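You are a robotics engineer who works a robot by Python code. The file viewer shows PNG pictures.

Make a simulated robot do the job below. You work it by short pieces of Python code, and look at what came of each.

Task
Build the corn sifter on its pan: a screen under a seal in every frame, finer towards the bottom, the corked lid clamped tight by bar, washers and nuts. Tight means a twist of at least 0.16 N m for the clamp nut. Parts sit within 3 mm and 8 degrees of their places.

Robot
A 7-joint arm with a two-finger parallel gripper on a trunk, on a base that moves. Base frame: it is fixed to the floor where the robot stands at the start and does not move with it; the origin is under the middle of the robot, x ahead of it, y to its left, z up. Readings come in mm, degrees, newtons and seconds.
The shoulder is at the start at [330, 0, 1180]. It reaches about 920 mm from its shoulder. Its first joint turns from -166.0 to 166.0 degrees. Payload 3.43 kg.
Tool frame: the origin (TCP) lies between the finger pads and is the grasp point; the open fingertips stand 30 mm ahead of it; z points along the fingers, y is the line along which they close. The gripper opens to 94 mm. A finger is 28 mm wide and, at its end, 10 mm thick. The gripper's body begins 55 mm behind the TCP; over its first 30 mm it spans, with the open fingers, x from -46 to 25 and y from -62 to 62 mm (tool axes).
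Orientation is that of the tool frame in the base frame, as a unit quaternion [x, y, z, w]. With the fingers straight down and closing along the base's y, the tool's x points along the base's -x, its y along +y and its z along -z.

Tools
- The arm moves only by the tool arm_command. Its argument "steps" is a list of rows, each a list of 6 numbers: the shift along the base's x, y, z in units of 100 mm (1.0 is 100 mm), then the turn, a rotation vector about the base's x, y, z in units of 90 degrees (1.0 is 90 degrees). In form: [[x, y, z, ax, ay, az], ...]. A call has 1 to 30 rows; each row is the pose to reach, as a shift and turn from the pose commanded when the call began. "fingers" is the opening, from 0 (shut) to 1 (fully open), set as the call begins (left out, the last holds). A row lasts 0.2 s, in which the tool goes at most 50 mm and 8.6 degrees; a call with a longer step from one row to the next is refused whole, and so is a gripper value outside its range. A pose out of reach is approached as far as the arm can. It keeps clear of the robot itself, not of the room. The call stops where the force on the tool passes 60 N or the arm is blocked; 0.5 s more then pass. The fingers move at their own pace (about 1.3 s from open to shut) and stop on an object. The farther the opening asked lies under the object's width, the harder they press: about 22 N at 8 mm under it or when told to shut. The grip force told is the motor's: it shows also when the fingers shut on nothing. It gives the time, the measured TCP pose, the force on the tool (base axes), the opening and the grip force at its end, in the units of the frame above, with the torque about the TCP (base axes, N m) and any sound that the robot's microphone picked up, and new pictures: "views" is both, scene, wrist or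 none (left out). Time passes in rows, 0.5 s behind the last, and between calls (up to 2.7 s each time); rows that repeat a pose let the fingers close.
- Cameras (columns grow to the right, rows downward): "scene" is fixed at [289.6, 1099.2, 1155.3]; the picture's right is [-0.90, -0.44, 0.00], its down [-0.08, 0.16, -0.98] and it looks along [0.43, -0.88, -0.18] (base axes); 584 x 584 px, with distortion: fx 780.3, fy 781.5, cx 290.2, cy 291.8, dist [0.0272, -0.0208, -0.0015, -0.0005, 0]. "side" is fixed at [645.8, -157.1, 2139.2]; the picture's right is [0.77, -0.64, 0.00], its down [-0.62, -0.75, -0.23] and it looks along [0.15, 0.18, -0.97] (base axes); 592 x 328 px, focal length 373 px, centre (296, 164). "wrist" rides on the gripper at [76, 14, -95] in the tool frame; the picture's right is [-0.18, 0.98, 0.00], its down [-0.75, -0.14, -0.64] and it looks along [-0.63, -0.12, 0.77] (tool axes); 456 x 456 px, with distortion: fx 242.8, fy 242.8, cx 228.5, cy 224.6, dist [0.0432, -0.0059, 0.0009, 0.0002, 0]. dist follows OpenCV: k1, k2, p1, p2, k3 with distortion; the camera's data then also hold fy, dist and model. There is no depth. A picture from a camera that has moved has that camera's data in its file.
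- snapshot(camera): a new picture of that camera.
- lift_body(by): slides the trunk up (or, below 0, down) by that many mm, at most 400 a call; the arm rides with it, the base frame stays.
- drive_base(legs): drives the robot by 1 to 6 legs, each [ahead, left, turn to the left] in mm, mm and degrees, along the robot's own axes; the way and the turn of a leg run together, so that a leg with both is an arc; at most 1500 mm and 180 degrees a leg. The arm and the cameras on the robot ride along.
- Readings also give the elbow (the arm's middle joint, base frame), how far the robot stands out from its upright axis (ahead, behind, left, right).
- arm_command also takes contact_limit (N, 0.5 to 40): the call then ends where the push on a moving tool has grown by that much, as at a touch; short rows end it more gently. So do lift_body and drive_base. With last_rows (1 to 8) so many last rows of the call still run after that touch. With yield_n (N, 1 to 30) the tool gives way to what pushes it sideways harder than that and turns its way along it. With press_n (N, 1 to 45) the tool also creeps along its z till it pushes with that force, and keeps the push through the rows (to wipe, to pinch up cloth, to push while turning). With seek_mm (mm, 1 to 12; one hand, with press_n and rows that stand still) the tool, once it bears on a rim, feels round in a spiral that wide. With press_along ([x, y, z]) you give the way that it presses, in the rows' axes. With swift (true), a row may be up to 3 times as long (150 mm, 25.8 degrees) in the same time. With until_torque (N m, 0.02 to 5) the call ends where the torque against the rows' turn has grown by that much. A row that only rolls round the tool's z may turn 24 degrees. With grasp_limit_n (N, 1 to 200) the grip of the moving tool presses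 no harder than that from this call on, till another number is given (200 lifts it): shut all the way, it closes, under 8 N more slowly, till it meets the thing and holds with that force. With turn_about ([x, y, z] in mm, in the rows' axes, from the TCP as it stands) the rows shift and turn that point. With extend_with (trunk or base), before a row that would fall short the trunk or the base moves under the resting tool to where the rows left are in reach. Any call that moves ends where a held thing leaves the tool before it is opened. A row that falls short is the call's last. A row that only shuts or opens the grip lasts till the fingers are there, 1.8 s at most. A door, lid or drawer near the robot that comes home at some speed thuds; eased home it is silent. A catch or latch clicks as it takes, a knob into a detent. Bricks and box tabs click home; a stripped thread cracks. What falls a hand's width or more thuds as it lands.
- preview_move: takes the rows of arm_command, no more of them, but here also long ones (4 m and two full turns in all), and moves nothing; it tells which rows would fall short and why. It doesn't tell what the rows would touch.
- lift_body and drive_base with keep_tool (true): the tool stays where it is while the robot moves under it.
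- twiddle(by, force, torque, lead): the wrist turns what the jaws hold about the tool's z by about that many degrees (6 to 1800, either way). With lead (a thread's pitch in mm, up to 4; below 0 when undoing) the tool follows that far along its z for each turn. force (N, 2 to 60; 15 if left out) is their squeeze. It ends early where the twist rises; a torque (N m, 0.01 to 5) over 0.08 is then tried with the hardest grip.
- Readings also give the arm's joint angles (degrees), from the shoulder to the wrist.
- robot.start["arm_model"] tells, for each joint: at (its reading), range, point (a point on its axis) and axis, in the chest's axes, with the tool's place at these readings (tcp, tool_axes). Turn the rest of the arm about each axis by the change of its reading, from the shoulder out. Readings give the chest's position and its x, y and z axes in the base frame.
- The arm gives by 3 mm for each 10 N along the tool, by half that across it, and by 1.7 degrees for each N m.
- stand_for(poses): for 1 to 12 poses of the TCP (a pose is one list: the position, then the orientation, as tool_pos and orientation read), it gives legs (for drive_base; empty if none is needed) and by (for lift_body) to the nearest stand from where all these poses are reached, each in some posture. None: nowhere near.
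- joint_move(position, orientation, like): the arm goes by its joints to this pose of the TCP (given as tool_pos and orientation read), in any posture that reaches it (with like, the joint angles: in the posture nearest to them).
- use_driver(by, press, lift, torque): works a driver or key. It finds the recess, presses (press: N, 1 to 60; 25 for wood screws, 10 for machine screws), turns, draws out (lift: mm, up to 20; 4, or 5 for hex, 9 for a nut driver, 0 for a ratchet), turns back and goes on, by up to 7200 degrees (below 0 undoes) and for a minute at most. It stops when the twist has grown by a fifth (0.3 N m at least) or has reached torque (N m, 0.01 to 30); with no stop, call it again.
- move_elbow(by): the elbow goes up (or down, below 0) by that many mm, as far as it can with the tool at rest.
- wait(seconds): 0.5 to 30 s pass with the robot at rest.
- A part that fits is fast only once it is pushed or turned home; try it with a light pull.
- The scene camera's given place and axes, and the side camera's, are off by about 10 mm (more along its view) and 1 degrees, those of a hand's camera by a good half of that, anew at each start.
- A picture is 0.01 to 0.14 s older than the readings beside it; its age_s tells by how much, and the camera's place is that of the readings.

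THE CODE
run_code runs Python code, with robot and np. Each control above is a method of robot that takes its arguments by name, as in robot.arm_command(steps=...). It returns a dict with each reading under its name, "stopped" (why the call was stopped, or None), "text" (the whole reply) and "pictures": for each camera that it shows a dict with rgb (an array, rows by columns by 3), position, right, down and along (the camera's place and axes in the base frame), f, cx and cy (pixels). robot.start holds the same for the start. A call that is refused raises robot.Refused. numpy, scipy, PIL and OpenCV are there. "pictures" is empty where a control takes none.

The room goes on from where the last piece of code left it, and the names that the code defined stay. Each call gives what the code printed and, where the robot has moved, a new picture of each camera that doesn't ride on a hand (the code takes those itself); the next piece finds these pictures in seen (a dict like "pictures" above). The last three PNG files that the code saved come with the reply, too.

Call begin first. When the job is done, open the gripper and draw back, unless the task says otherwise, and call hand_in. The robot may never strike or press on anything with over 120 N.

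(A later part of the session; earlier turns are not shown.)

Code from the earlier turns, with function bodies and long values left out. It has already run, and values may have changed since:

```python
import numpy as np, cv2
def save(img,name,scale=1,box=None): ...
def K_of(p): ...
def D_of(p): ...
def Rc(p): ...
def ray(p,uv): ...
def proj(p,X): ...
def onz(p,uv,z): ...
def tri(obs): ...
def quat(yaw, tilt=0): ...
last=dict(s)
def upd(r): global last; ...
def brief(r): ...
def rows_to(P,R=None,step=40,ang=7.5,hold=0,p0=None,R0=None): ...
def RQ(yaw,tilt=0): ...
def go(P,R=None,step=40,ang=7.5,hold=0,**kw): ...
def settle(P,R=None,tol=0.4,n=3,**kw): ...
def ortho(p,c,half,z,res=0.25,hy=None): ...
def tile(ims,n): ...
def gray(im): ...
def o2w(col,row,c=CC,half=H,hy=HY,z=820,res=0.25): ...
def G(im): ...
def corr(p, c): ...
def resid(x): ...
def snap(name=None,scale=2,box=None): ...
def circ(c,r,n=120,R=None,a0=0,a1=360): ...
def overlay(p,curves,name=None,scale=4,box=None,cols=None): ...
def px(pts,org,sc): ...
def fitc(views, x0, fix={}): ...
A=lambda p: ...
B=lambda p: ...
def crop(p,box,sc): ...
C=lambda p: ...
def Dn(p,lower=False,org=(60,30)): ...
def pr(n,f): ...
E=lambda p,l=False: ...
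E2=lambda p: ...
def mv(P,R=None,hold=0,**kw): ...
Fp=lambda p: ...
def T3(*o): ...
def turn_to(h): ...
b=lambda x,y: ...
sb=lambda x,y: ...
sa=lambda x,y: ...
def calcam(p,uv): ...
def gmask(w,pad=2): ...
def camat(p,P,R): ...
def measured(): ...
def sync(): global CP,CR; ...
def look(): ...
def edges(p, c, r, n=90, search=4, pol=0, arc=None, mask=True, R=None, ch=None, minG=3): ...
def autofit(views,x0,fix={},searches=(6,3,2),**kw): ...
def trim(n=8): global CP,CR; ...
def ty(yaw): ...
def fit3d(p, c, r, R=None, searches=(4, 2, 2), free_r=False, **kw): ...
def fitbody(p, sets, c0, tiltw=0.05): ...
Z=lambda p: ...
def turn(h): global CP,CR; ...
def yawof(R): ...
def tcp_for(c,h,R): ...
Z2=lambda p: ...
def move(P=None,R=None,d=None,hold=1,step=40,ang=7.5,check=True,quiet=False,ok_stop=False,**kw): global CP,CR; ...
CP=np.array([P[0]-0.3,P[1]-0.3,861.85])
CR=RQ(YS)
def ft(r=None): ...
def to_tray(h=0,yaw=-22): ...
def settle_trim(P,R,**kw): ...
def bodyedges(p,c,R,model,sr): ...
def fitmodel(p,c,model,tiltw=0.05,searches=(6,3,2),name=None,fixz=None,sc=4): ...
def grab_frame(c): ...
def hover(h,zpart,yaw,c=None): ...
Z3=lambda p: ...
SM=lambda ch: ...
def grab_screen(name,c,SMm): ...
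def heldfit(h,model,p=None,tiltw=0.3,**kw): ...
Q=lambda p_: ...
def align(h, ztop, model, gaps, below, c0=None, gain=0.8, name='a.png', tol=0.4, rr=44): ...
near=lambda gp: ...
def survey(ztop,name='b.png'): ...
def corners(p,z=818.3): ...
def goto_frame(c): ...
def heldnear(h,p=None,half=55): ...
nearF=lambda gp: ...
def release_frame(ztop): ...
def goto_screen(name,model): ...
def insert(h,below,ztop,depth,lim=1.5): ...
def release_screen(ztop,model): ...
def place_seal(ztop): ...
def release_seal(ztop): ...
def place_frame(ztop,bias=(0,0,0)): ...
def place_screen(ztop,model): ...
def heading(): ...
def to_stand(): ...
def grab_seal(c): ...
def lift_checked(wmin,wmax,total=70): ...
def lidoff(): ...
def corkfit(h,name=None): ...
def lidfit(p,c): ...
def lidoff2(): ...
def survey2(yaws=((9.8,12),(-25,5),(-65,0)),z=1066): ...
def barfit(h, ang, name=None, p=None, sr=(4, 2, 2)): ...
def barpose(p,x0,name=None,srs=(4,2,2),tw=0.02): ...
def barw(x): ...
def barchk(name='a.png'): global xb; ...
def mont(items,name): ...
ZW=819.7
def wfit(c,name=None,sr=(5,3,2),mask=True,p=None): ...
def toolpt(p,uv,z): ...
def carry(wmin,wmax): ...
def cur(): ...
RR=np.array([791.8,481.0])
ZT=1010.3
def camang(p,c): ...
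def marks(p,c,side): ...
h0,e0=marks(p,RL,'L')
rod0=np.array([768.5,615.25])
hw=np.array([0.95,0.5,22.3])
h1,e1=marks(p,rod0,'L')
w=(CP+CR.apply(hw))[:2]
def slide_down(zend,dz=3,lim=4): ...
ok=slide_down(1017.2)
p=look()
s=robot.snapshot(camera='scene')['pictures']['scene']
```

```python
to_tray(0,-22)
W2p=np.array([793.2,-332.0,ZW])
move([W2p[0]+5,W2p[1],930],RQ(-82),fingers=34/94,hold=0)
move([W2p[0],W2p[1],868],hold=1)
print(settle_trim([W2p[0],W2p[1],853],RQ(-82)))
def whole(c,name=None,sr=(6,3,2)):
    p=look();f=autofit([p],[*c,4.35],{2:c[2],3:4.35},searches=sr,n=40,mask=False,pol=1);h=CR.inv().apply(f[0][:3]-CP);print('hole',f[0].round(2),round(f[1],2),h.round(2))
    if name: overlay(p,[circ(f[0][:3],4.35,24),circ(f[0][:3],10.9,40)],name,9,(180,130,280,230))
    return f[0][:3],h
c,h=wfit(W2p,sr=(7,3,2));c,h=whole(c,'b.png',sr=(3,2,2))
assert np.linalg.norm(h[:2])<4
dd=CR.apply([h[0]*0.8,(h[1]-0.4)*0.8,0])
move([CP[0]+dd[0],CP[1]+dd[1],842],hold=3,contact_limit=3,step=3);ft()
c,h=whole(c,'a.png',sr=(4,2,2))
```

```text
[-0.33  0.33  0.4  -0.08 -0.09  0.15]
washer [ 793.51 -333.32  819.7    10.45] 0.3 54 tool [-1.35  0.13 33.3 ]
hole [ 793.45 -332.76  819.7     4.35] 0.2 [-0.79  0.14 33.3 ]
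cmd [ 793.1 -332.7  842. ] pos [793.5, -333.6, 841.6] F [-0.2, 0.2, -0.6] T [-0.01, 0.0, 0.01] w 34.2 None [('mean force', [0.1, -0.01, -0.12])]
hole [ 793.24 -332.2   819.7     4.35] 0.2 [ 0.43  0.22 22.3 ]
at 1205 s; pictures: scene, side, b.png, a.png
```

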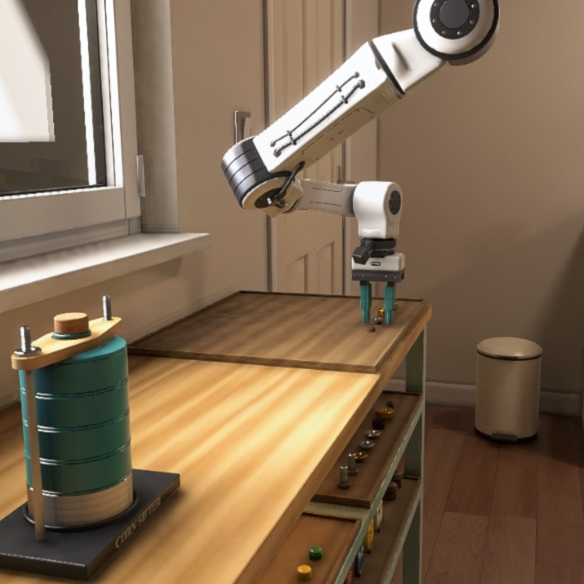

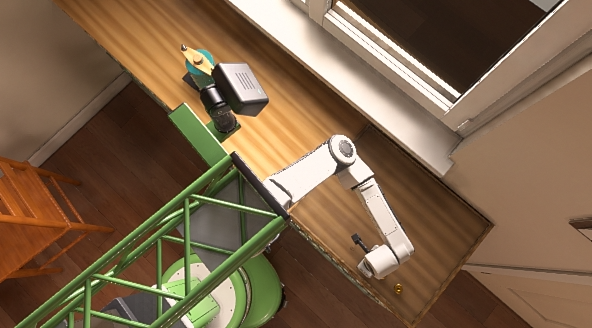

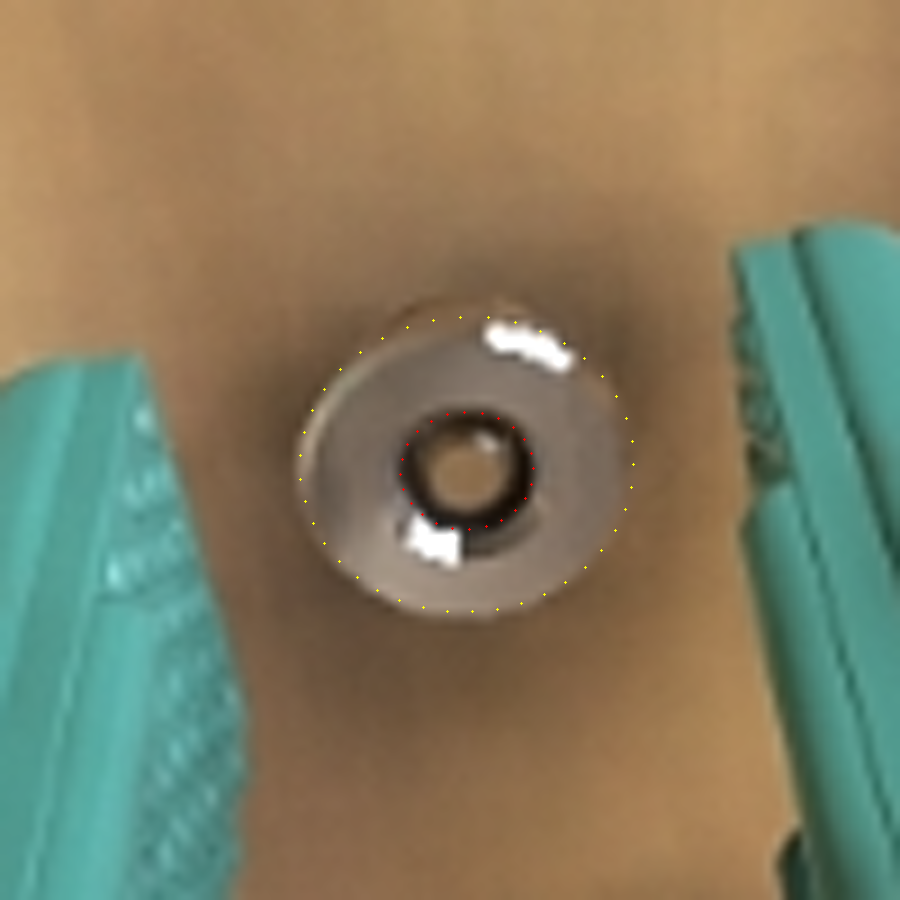

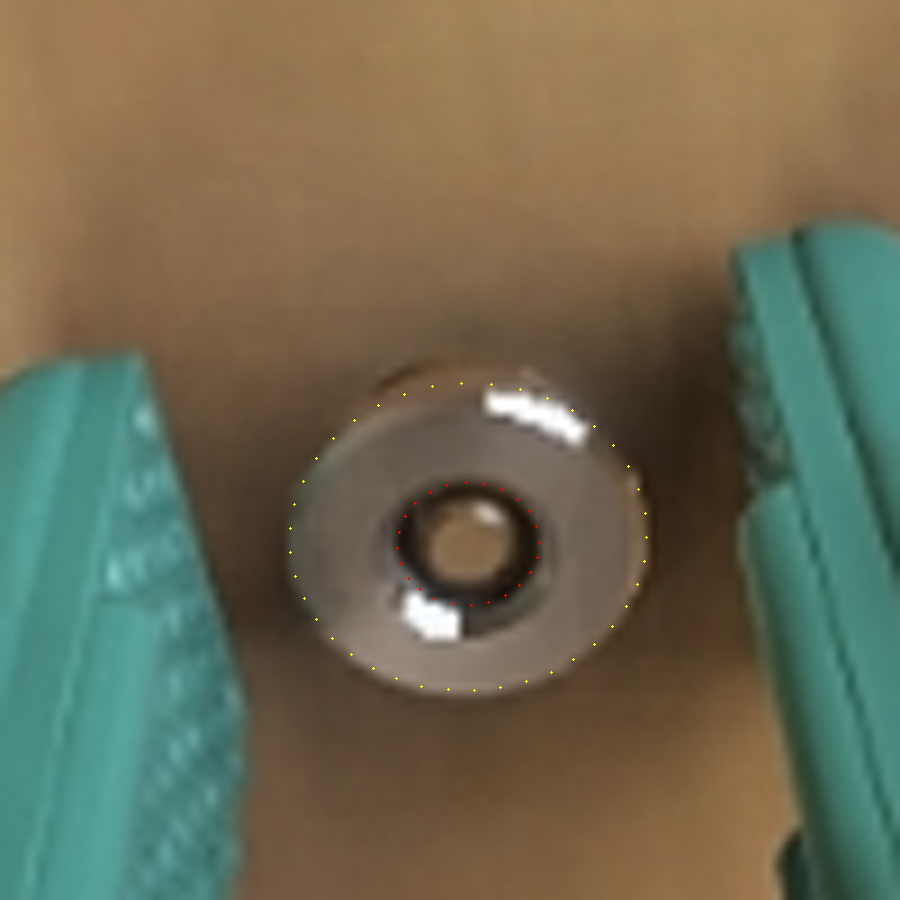

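```python
move(fingers=26/94,hold=4)
move(fingers=0,hold=5);ft()
ps=[look()]
for dz in (2,3,5,5,8,10,12,15):
    move(d=(0,0,dz),step=1.5 if dz<6 else 4,hold=1);print(last['grip_width'],end=' ');ps.append(look())
    assert 18<last['grip_width']<23
carry(18,23);ps.append(look())
move([RR[0],RR[1],1100],RQ(40),hold=0,step=25,ang=6)
print(hover(hw,ZT+1.3+30,110,c=RR));ft();brief(last)
p=look()
mont([(q,(200,150,265,225),4) for q in (ps[0],ps[-2],ps[-1],p)],'a.png')
save(p['rgb'],'b.png',5,(140,60,320,240))
```

```text
cmd [ 793.1 -332.7  842. ] pos [793.1, -334.1, 842.0] F [0.6, 0.6, 4.8] T [0.0, 0.01, 0.0] w 20.2 None [('mean force', [0.08, -0.07, 0.96])]
20.2 20.2 20.2 20.2 20.2 20.2 20.2 20.2 [-0.72  0.71  0.08 -0.04 -0.01 -0.01]
cmd [ 791.9  482.1 1063.9] pos [792.6, 482.4, 1063.5] F [0.4, -0.3, 0.4] T [0.01, 0.0, 0.02] w 20.2 None [('mean force', [0.13, -0.4, -0.33])]
pos [792.6, 482.4, 1063.5] q [0.819, -0.574, 0.0, 0.0] F [0.4, -0.3, 0.4] T [0.01, 0.0, 0.02] w 20.2 21.6 stop None J [-25.4, 76.8, 85.9, 101.6, -77.9, -96.6, -125.3] elb [483.0, 596.8, 1238.7] {}
at 1233 s; pictures: scene, side, a.png, b.png
```

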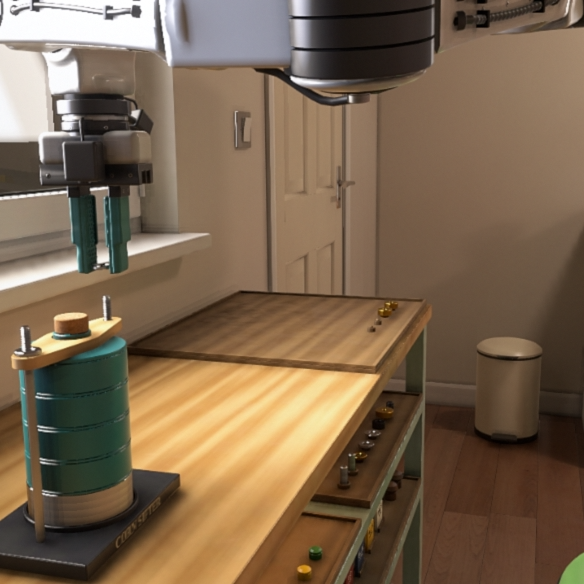

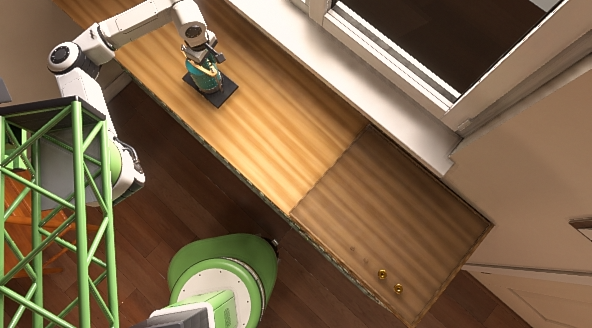

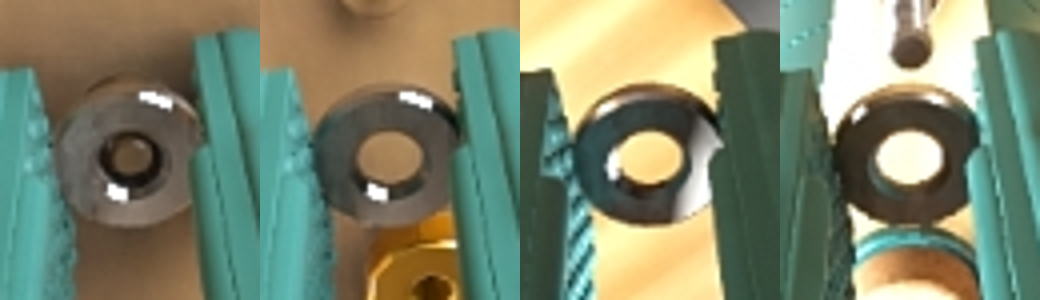

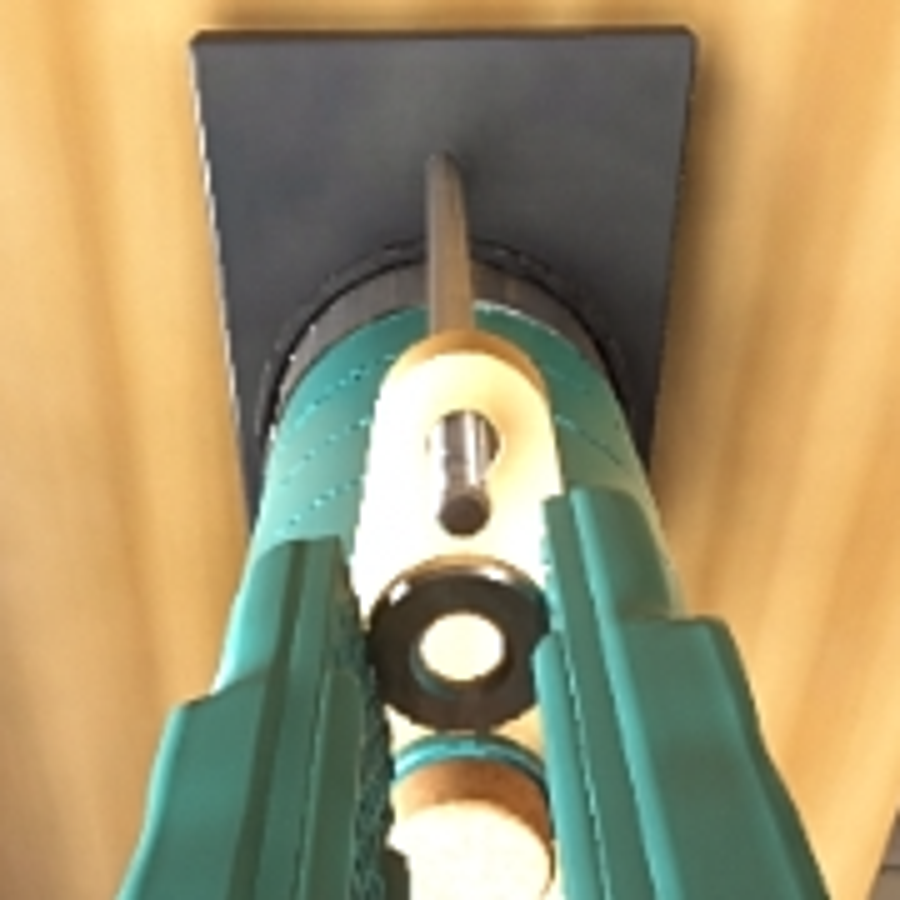

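```python
a0=camang(p,RR)
t=autofit([p],[*RR,ZT-0.3,3.2],{2:ZT-0.3},searches=(4,2,2),n=30,mask=False,pol=1,arc=(a0+80,a0+280));print(t)
wf=autofit([p],[*(CP+CR.apply(hw)),4.5],{2:CP[2]-hw[2]},searches=(3,2,2),n=40,mask=False,pol=-1);hw=CR.inv().apply(wf[0][:3]-CP);print(wf,hw)
h0,e0=marks(p,t[0][:2],'R');rod0=t[0][:2].copy();print(h0,e0)
overlay(p,[circ(t[0][:3],t[0][3],24),circ(h0[0][:3],h0[0][3],24),circ(e0[0][:3],e0[0][3],40),circ(wf[0][:3],wf[0][3],24)],'b.png',10,(200,120,265,210))
d=rod0-(CP+CR.apply(hw))[:2];print(d)
for gp in (18,9,5,3):
    move([CP[0]+0.8*d[0],CP[1]+0.8*d[1],ZT+gp+1.4+hw[2]],hold=2,step=6,contact_limit=3)
    p=look();h1,e1=marks(p,rod0,'R');w=(CP+CR.apply(hw))[:2]
    dh=rod0+h1[0][:2]-h0[0][:2]-w;de=rod0+e1[0][:2]-e0[0][:2]-w
    print(gp,'hole',dh.round(2),round(h1[1],2),h1[2],'end',de.round(2),round(e1[1],2),e1[2])
    d=dh
    assert np.linalg.norm(d)<3
overlay(p,[circ([*w,ZT],3,24),circ([*w,ZT-1],4,24),circ(h1[0][:3],5.3,24)],'a.png',14,(205,150,260,210))
s=robot.snapshot(camera='scene')['pictures']['scene'];save(s['rgb'],'c.png',12,(70,270,140,340))
```

```text
(array([ 790.99859009,  479.91845445, 1010.        ,    3.24923913]), np.float64(0.0658225921781537), 30)
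(array([ 791.78666383,  480.89626676, 1041.6       ,    4.32655753]), np.float64(0.11189690442123568), 40) [ 1.04291612  0.54801076 22.3       ]
(array([790.29122226, 480.93153003, 986.        ,   5.3       ]), np.float64(0.2576095724843036), 26) (array([790.9547442 , 480.62667241, 986.        ,  13.05      ]), np.float64(0.37488325037633297), 37)
[-0.78807374 -0.97781231]
18 hole [-0.24 -1.06] 0.27 26 end [ 0.01 -1.23] 0.38 37
9 hole [0.69 0.09] 0.2 23 end [0.77 0.08] 0.31 32
5 hole [-0.38  0.68] 0.37 26 end [0.04 0.65] 0.35 29
3 hole [0.31 0.65] 0.34 25 end [0.58 0.7 ] 0.28 27
at 1237 s; pictures: scene, side, b.png, a.png, c.png
```

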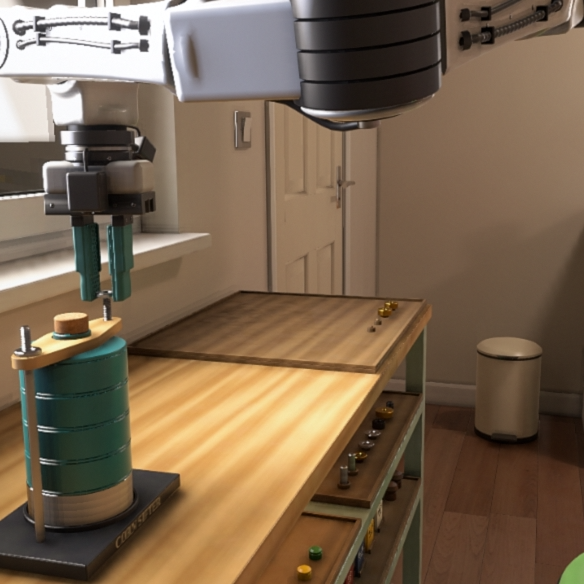

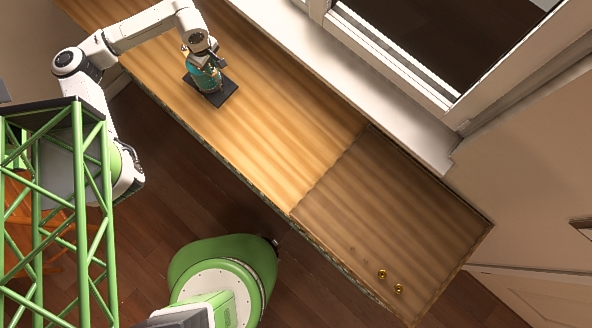

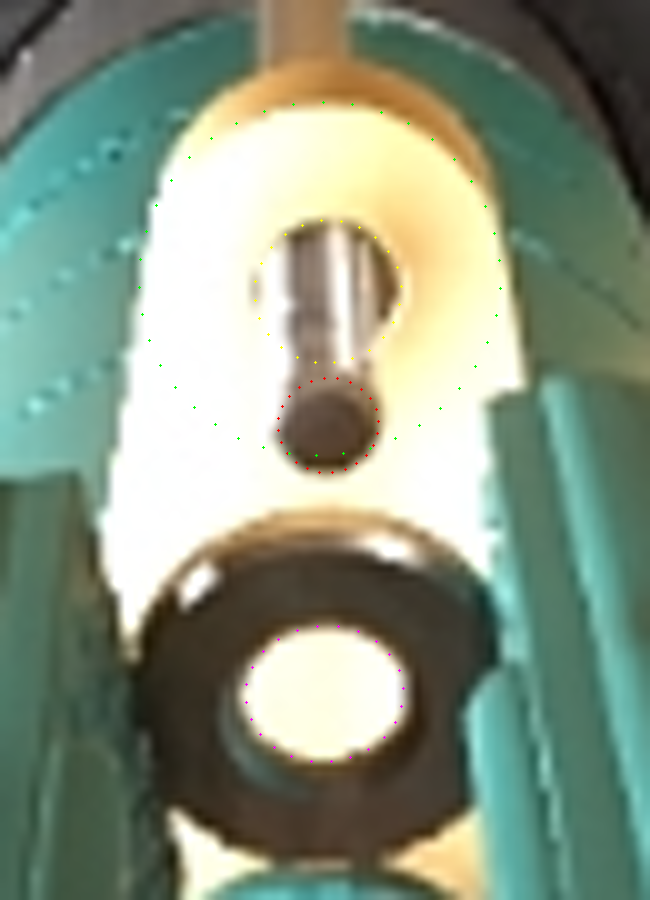

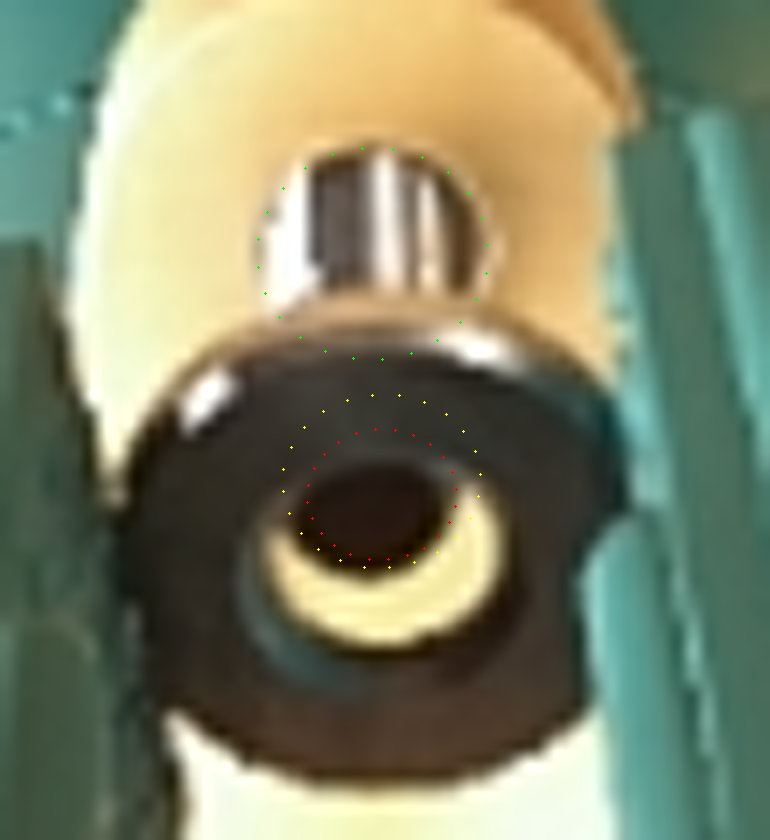

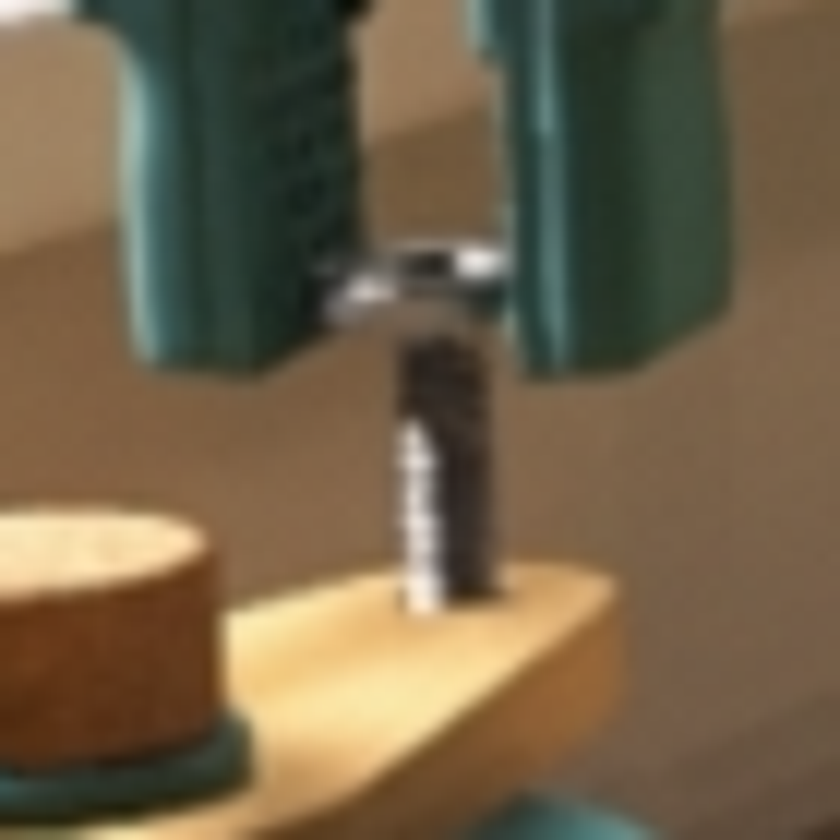

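```python
move(d=(0.25,0.5,0),hold=2,check=False)
for k in range(5):
    F=np.array(last['mean force']);lat=np.clip(F[:2]*0.3,-0.6,0.6)*(np.linalg.norm(F[:2])>0.8)
    r=move(d=(lat[0],lat[1],-1.5),hold=3,step=0.75,contact_limit=3,ok_stop=True,check=False);ft()
    if r['stopped'] or r['mean force'][2]>2.5: break
p=look();w=(CP+CR.apply(hw))[:2]
overlay(p,[circ([*w,ZT],3,24)],'a.png',14,(205,155,260,210))
s=robot.snapshot(camera='scene')['pictures']['scene'];save(s['rgb'],'c.png',12,(70,270,140,340))
```

```text
cmd [ 791.6  481.5 1035.5] pos [792.8, 482.1, 1034.9] F [-0.3, -0.2, 0.5] T [0.01, 0.04, 0.01] w 20.2 None [('mean force', [-0.01, 0.1, 0.06])]
cmd [ 791.6  481.5 1034. ] pos [791.2, 480.8, 1033.1] F [0.7, -0.6, 0.5] T [-0.04, 0.02, 0.0] w 20.2 None [('mean force', [-0.15, -1.33, 0.22])]
cmd [ 791.6  481.1 1032.5] pos [791.9, 481.1, 1032.8] F [0.5, -0.9, -0.4] T [-0.08, 0.02, -0.01] w 20.2 None [('mean force', [0.49, -1.13, -0.03])]
cmd [ 791.7  480.8 1031. ] pos [792.5, 481.2, 1030.8] F [0.4, 1.3, 0.1] T [-0.02, 0.04, 0.02] w 20.2 None [('mean force', [0.3, 0.01, -0.05])]
cmd [ 791.7  480.8 1029.5] pos [791.8, 481.1, 1029.4] F [0.4, 0.0, 0.1] T [0.03, 0.0, 0.01] w 20.2 None [('mean force', [0.21, 0.0, -0.03])]
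at 1244 s; pictures: scene, side, a.png, c.png
```

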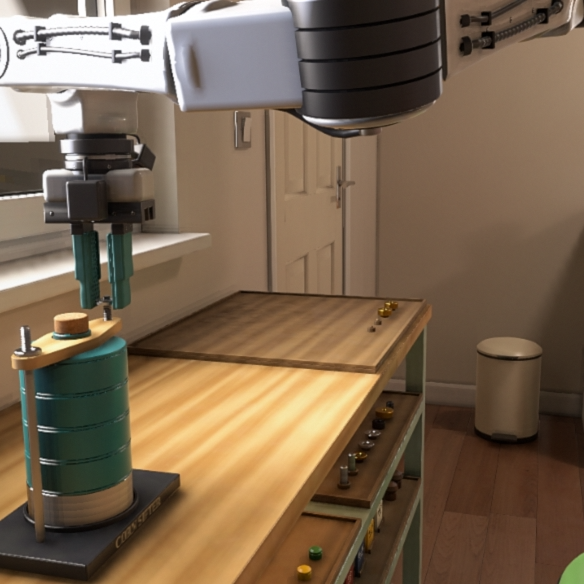

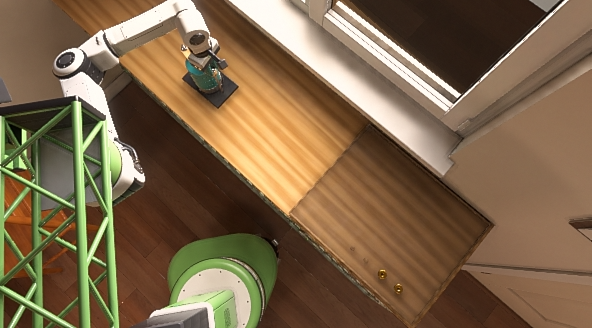

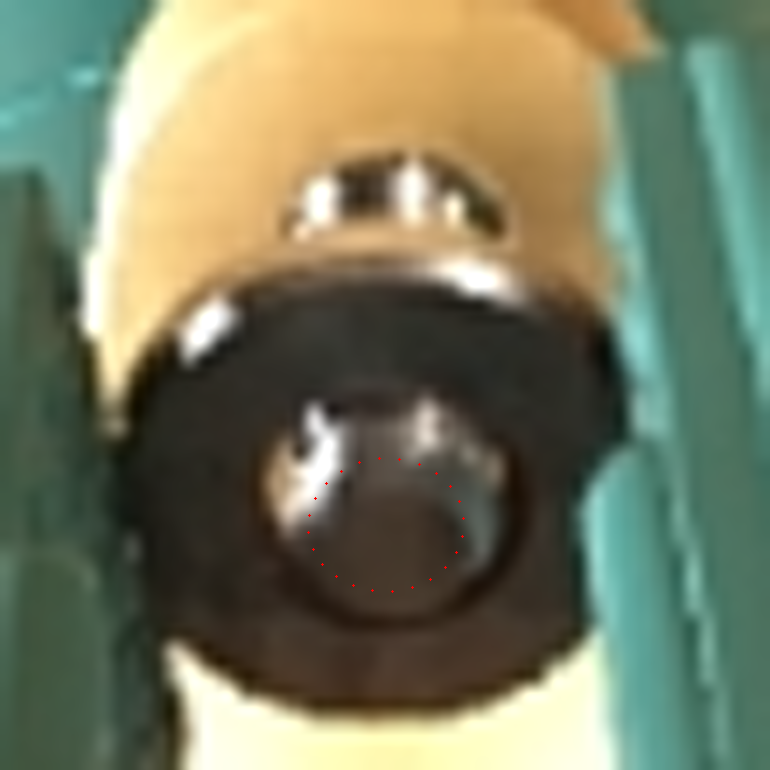

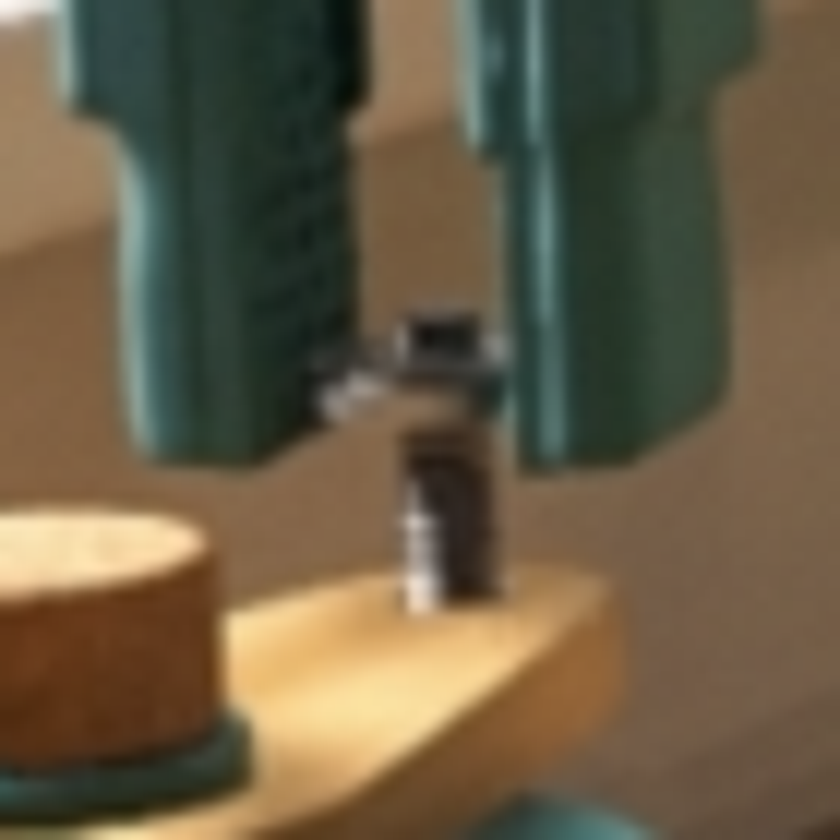

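```python
ok=slide_down(1017.2)
RRc=(CP+CR.apply(hw))[:2].copy();print(RRc)
if ok:
    move(fingers=30/94,hold=5);ft()
    move(d=(0,0,45),step=8,hold=2,contact_limit=4)
p=look();save(p['rgb'],'a.png',8,(180,100,290,210))
s=robot.snapshot(camera='scene')['pictures']['scene'];save(s['rgb'],'c.png',7,(0,280,140,390))
```

```text
cmd [ 791.7  480.8 1026.5] pos [791.4, 480.7, 1026.6] F [0.2, 0.0, -0.4] T [0.01, -0.02, 0.0] w 20.2 None [('mean force', [-0.01, 0.27, 0.04])]
cmd [ 791.7  480.8 1023.5] pos [790.9, 481.5, 1024.5] F [-1.2, -0.2, -1.1] T [-0.01, -0.03, -0.02] w 20.2 None [('mean force', [0.21, -0.1, 0.08])]
cmd [ 791.7  480.8 1020.5] pos [791.7, 480.6, 1021.0] F [-0.1, 0.1, 1.3] T [-0.02, 0.03, 0.0] w 20.2 None [('mean force', [0.4, -0.33, 0.06])]
cmd [ 791.7  480.8 1017.5] pos [791.5, 479.9, 1017.7] F [0.4, -0.6, 0.3] T [-0.04, -0.02, -0.02] w 20.2 None [('mean force', [-0.1, 0.08, 0.05])]
cmd [ 791.7  480.8 1017.2] pos [791.5, 480.0, 1017.7] F [0.7, 0.5, 0.0] T [0.01, -0.01, 0.03] w 20.2 None [('mean force', [0.23, 0.14, -0.05])]
[791.5658151 479.6414051]
cmd [ 791.7  480.8 1017.2] pos [791.6, 480.1, 1017.3] F [0.6, 0.0, 0.5] T [0.01, -0.02, 0.0] w 30.1 None [('mean force', [0.04, 0.05, -0.06])]
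at 1255 s; pictures: scene, side, a.png, c.png
```

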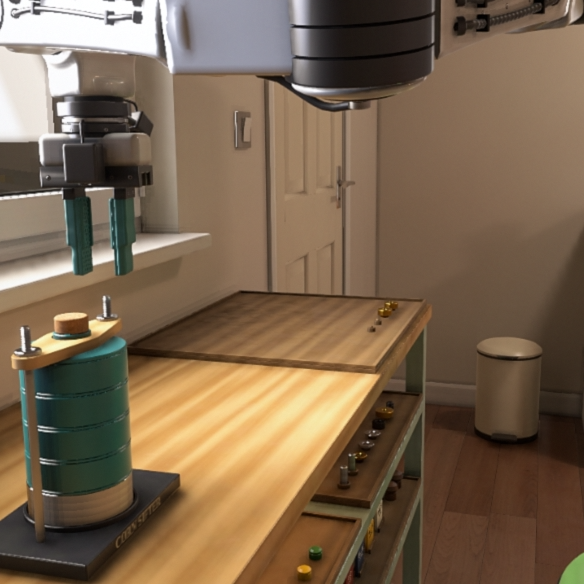

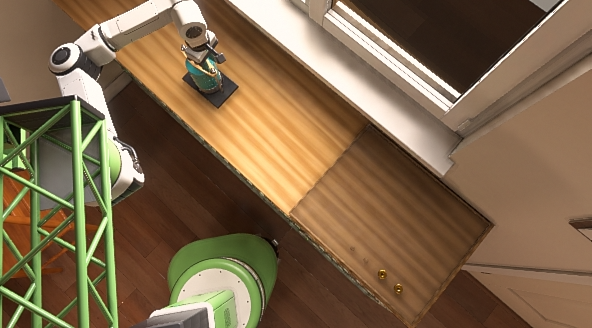

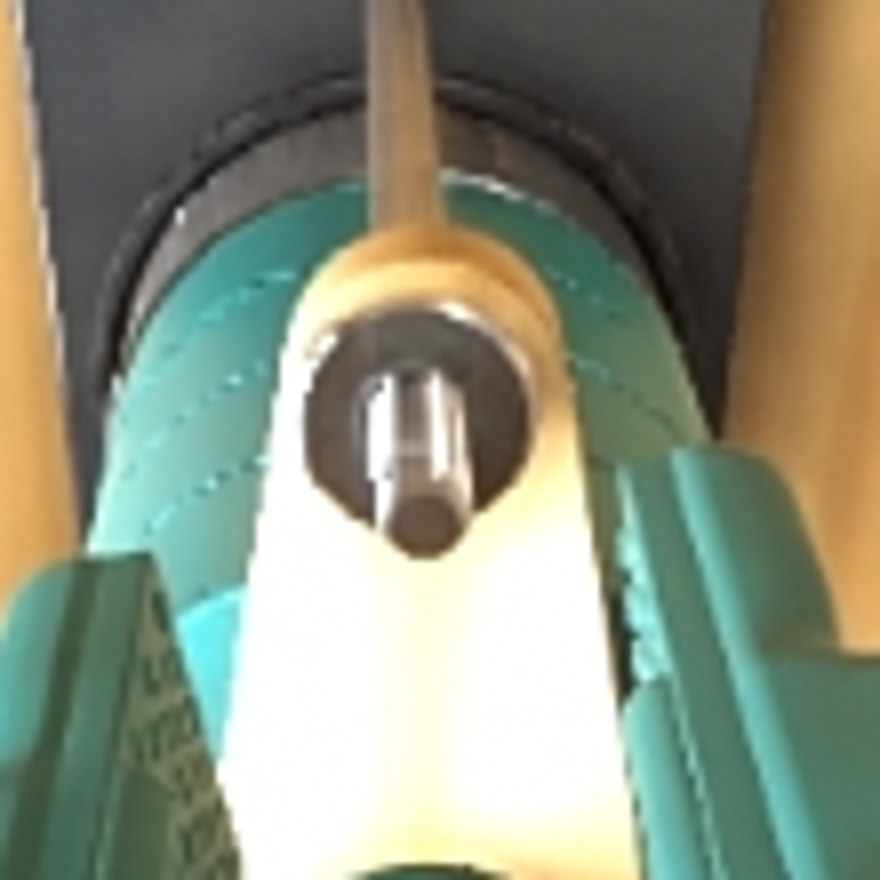

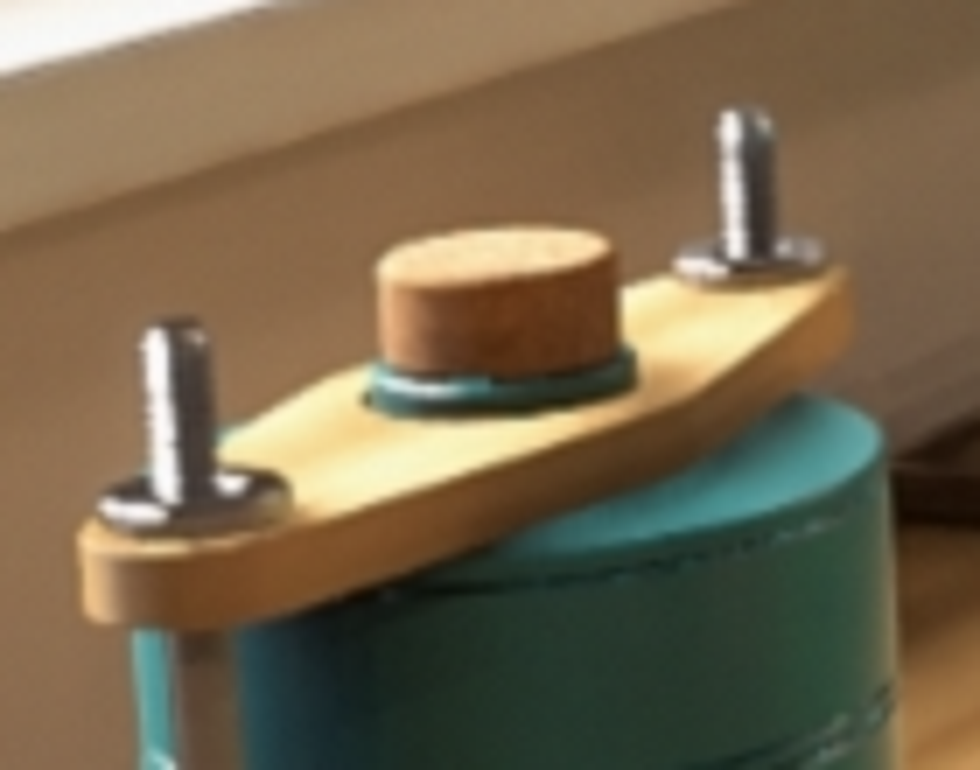

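```python
move([CP[0],CP[1],1100],RQ(40),hold=0)
to_tray(0,-22)
N1=np.array([803.5,-402.3,825])
move([N1[0]+5,N1[1],930],RQ(-82),fingers=46/94,hold=0)
move([N1[0]-8,N1[1]+62,868],hold=1)
move(d=(0,0,-8),hold=3);n1=look()
move([N1[0],N1[1],875],hold=1);move(d=(0,0,-8),hold=3);n2=look()
move([N1[0]+8,N1[1]-55,875],hold=1);move(d=(0,0,-8),hold=3);n3=look()
def around(p,c,hw_=32):
    uv=proj(p,np.array([c]))[0].astype(int);return (uv[0]-hw_,uv[1]-hw_-4,uv[0]+hw_,uv[1]+hw_-4)
save(n1['rgb'],'a.png',14,around(n1,N1));save(n2['rgb'],'b.png',12,around(n2,N1,36));save(n3['rgb'],'c.png',10,around(n3,N1,44))
print(around(n1,N1),around(n2,N1,36),around(n3,N1,44))
```

```text
(np.int64(212), np.int64(215), np.int64(276), np.int64(279)) (np.int64(194), np.int64(133), np.int64(266), np.int64(205)) (np.int64(165), np.int64(18), np.int64(253), np.int64(106))
at 1271 s; pictures: scene, side, a.png, b.png, c.png
```

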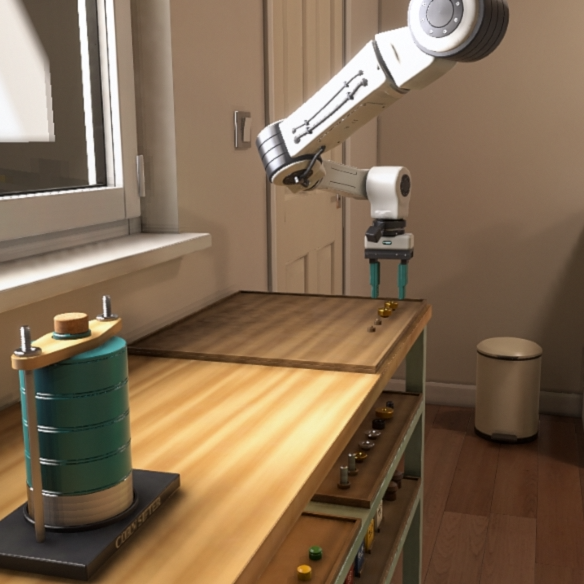

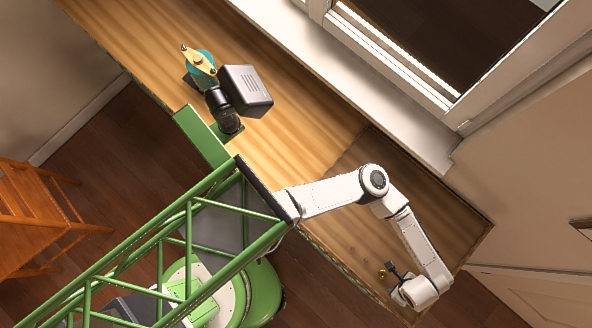

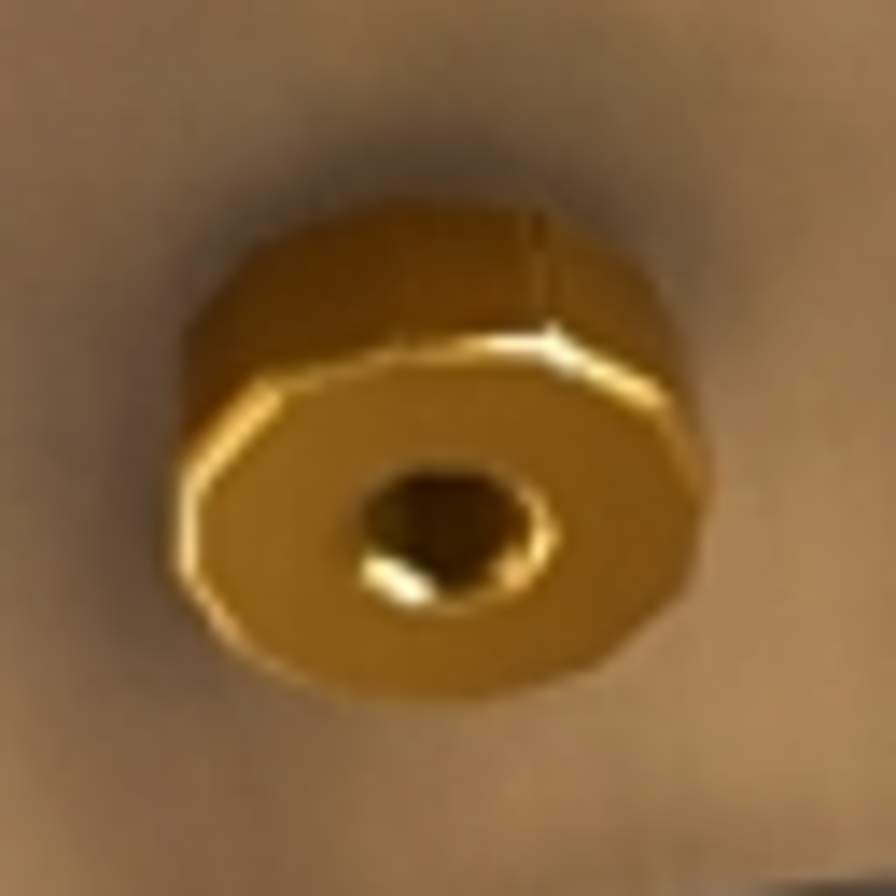

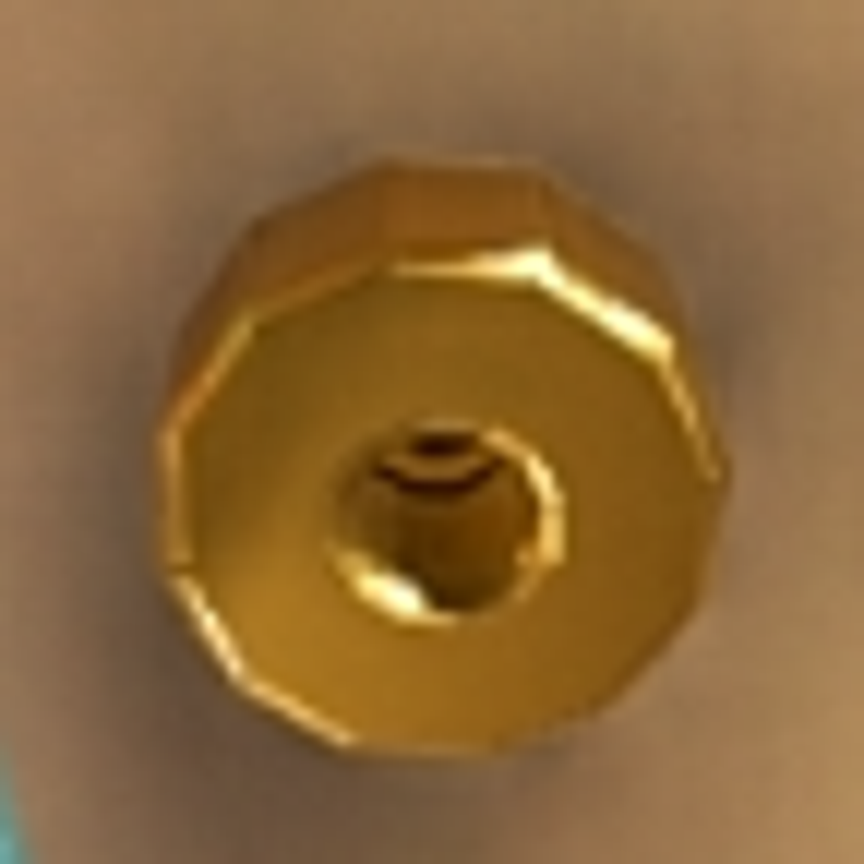

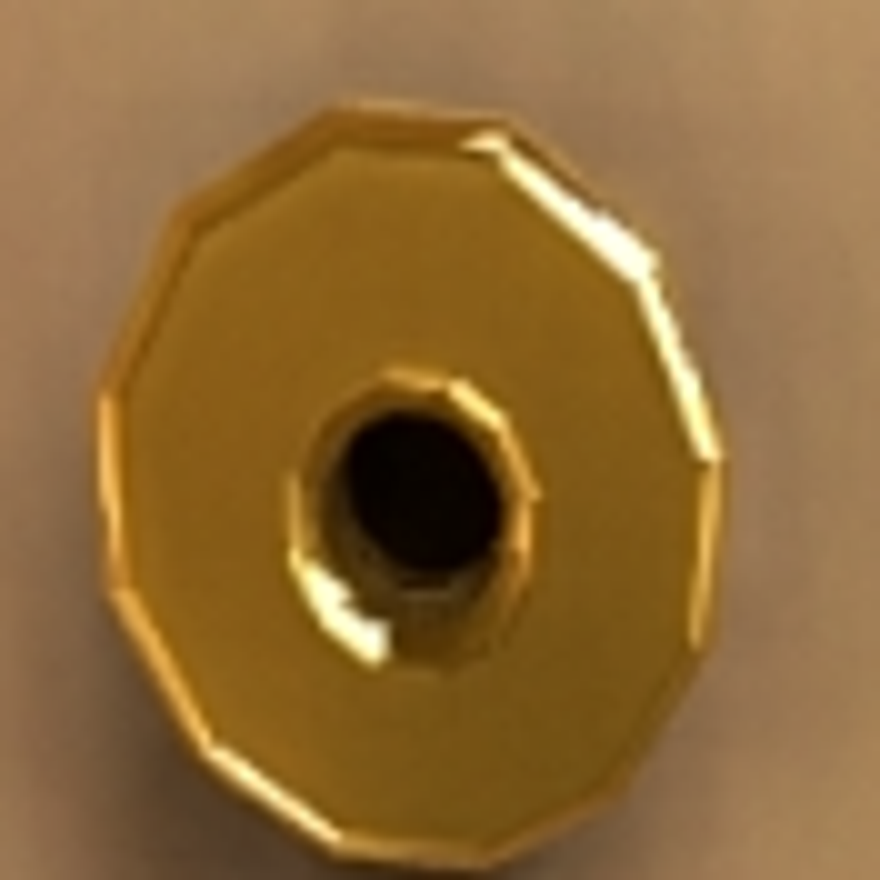

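```python
V3=np.array([(338,103),(505,122),(655,258),(727,455),(712,645),(625,795),(490,868),(335,853),(205,762),(110,597),(98,395),(178,207)])/10+[165,18]-0.5
def gon(c,r,ph,dz=0): 
    a=np.radians(ph+30*np.arange(12));return np.c_[c[0]+r*np.cos(a),c[1]+r*np.sin(a),np.full(12,c[2]+dz)]
for z in (822,824,826):
    Pw=onz(n3,V3,z);c=Pw.mean(0);v=(Pw-c)[:,0]+1j*(Pw-c)[:,1];print(z,c.round(2),np.abs(v).mean().round(2),(np.degrees(np.angle((v**12).mean()))/12).round(1))
# top-face centre from the hole's chamfer in each view
C1=np.array([447,537])/14+[212,215]-0.5;C2=np.array([446,520])/12+[194,133]-0.5;C3=np.array([413,520])/10+[165,18]-0.5
for z in (822,824,826,828): print(z,[onz(q,np.array([u_]),z)[0][:2].round(1) for q,u_ in ((n1,C1),(n2,C2),(n3,C3))])
```

```text
822 [ 801.82 -403.79  822.  ] 15.17 8.3
824 [ 801.97 -403.53  824.  ] 14.95 8.3
826 [ 802.11 -403.27  826.  ] 14.73 8.3
822 [array([ 802.8, -406.6]), array([ 803.4, -405.4]), array([ 801.7, -403.7])]
824 [array([ 802.7, -404.5]), array([ 803.4, -404.3]), array([ 801.8, -403.4])]
826 [array([ 802.6, -402.4]), array([ 803.4, -403.2]), array([ 802. , -403.1])]
828 [array([ 802.5, -400.2]), array([ 803.5, -402.1]), array([ 802.1, -402.9])]
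at 1271 s; pictures: none, as the robot has not moved
```

```python
ZNT=825.3
c1=onz(n1,np.array([C1]),ZNT)[0];c2=onz(n2,np.array([C2]),ZNT)[0]
def polyl(P,n=4): return np.concatenate([P[i]+(P[(i+1)%len(P)]-P[i])*np.arange(n)[:,None]/n for i in range(len(P))])
overlay(n1,[polyl(gon(c1,14.8,8.3,-0.7)),polyl(gon(c1,14.8,8.3,-12)),circ([c1[0],c1[1],808],8,30)],'a.png',14,(212,215,276,279))
overlay(n2,[polyl(gon(c2,14.8,8.3,-0.7)),polyl(gon(c2,14.8,8.3,-12)),circ(c2-[0,0,12],4.4,30),circ(c2-[0,0,17],4.4,30)],'b.png',12,(194,133,266,205))
save(seen['scene']['rgb'],'c.png',24,(368,292,406,330))
```

```text
at 1271 s; pictures: a.png, b.png, c.png
```

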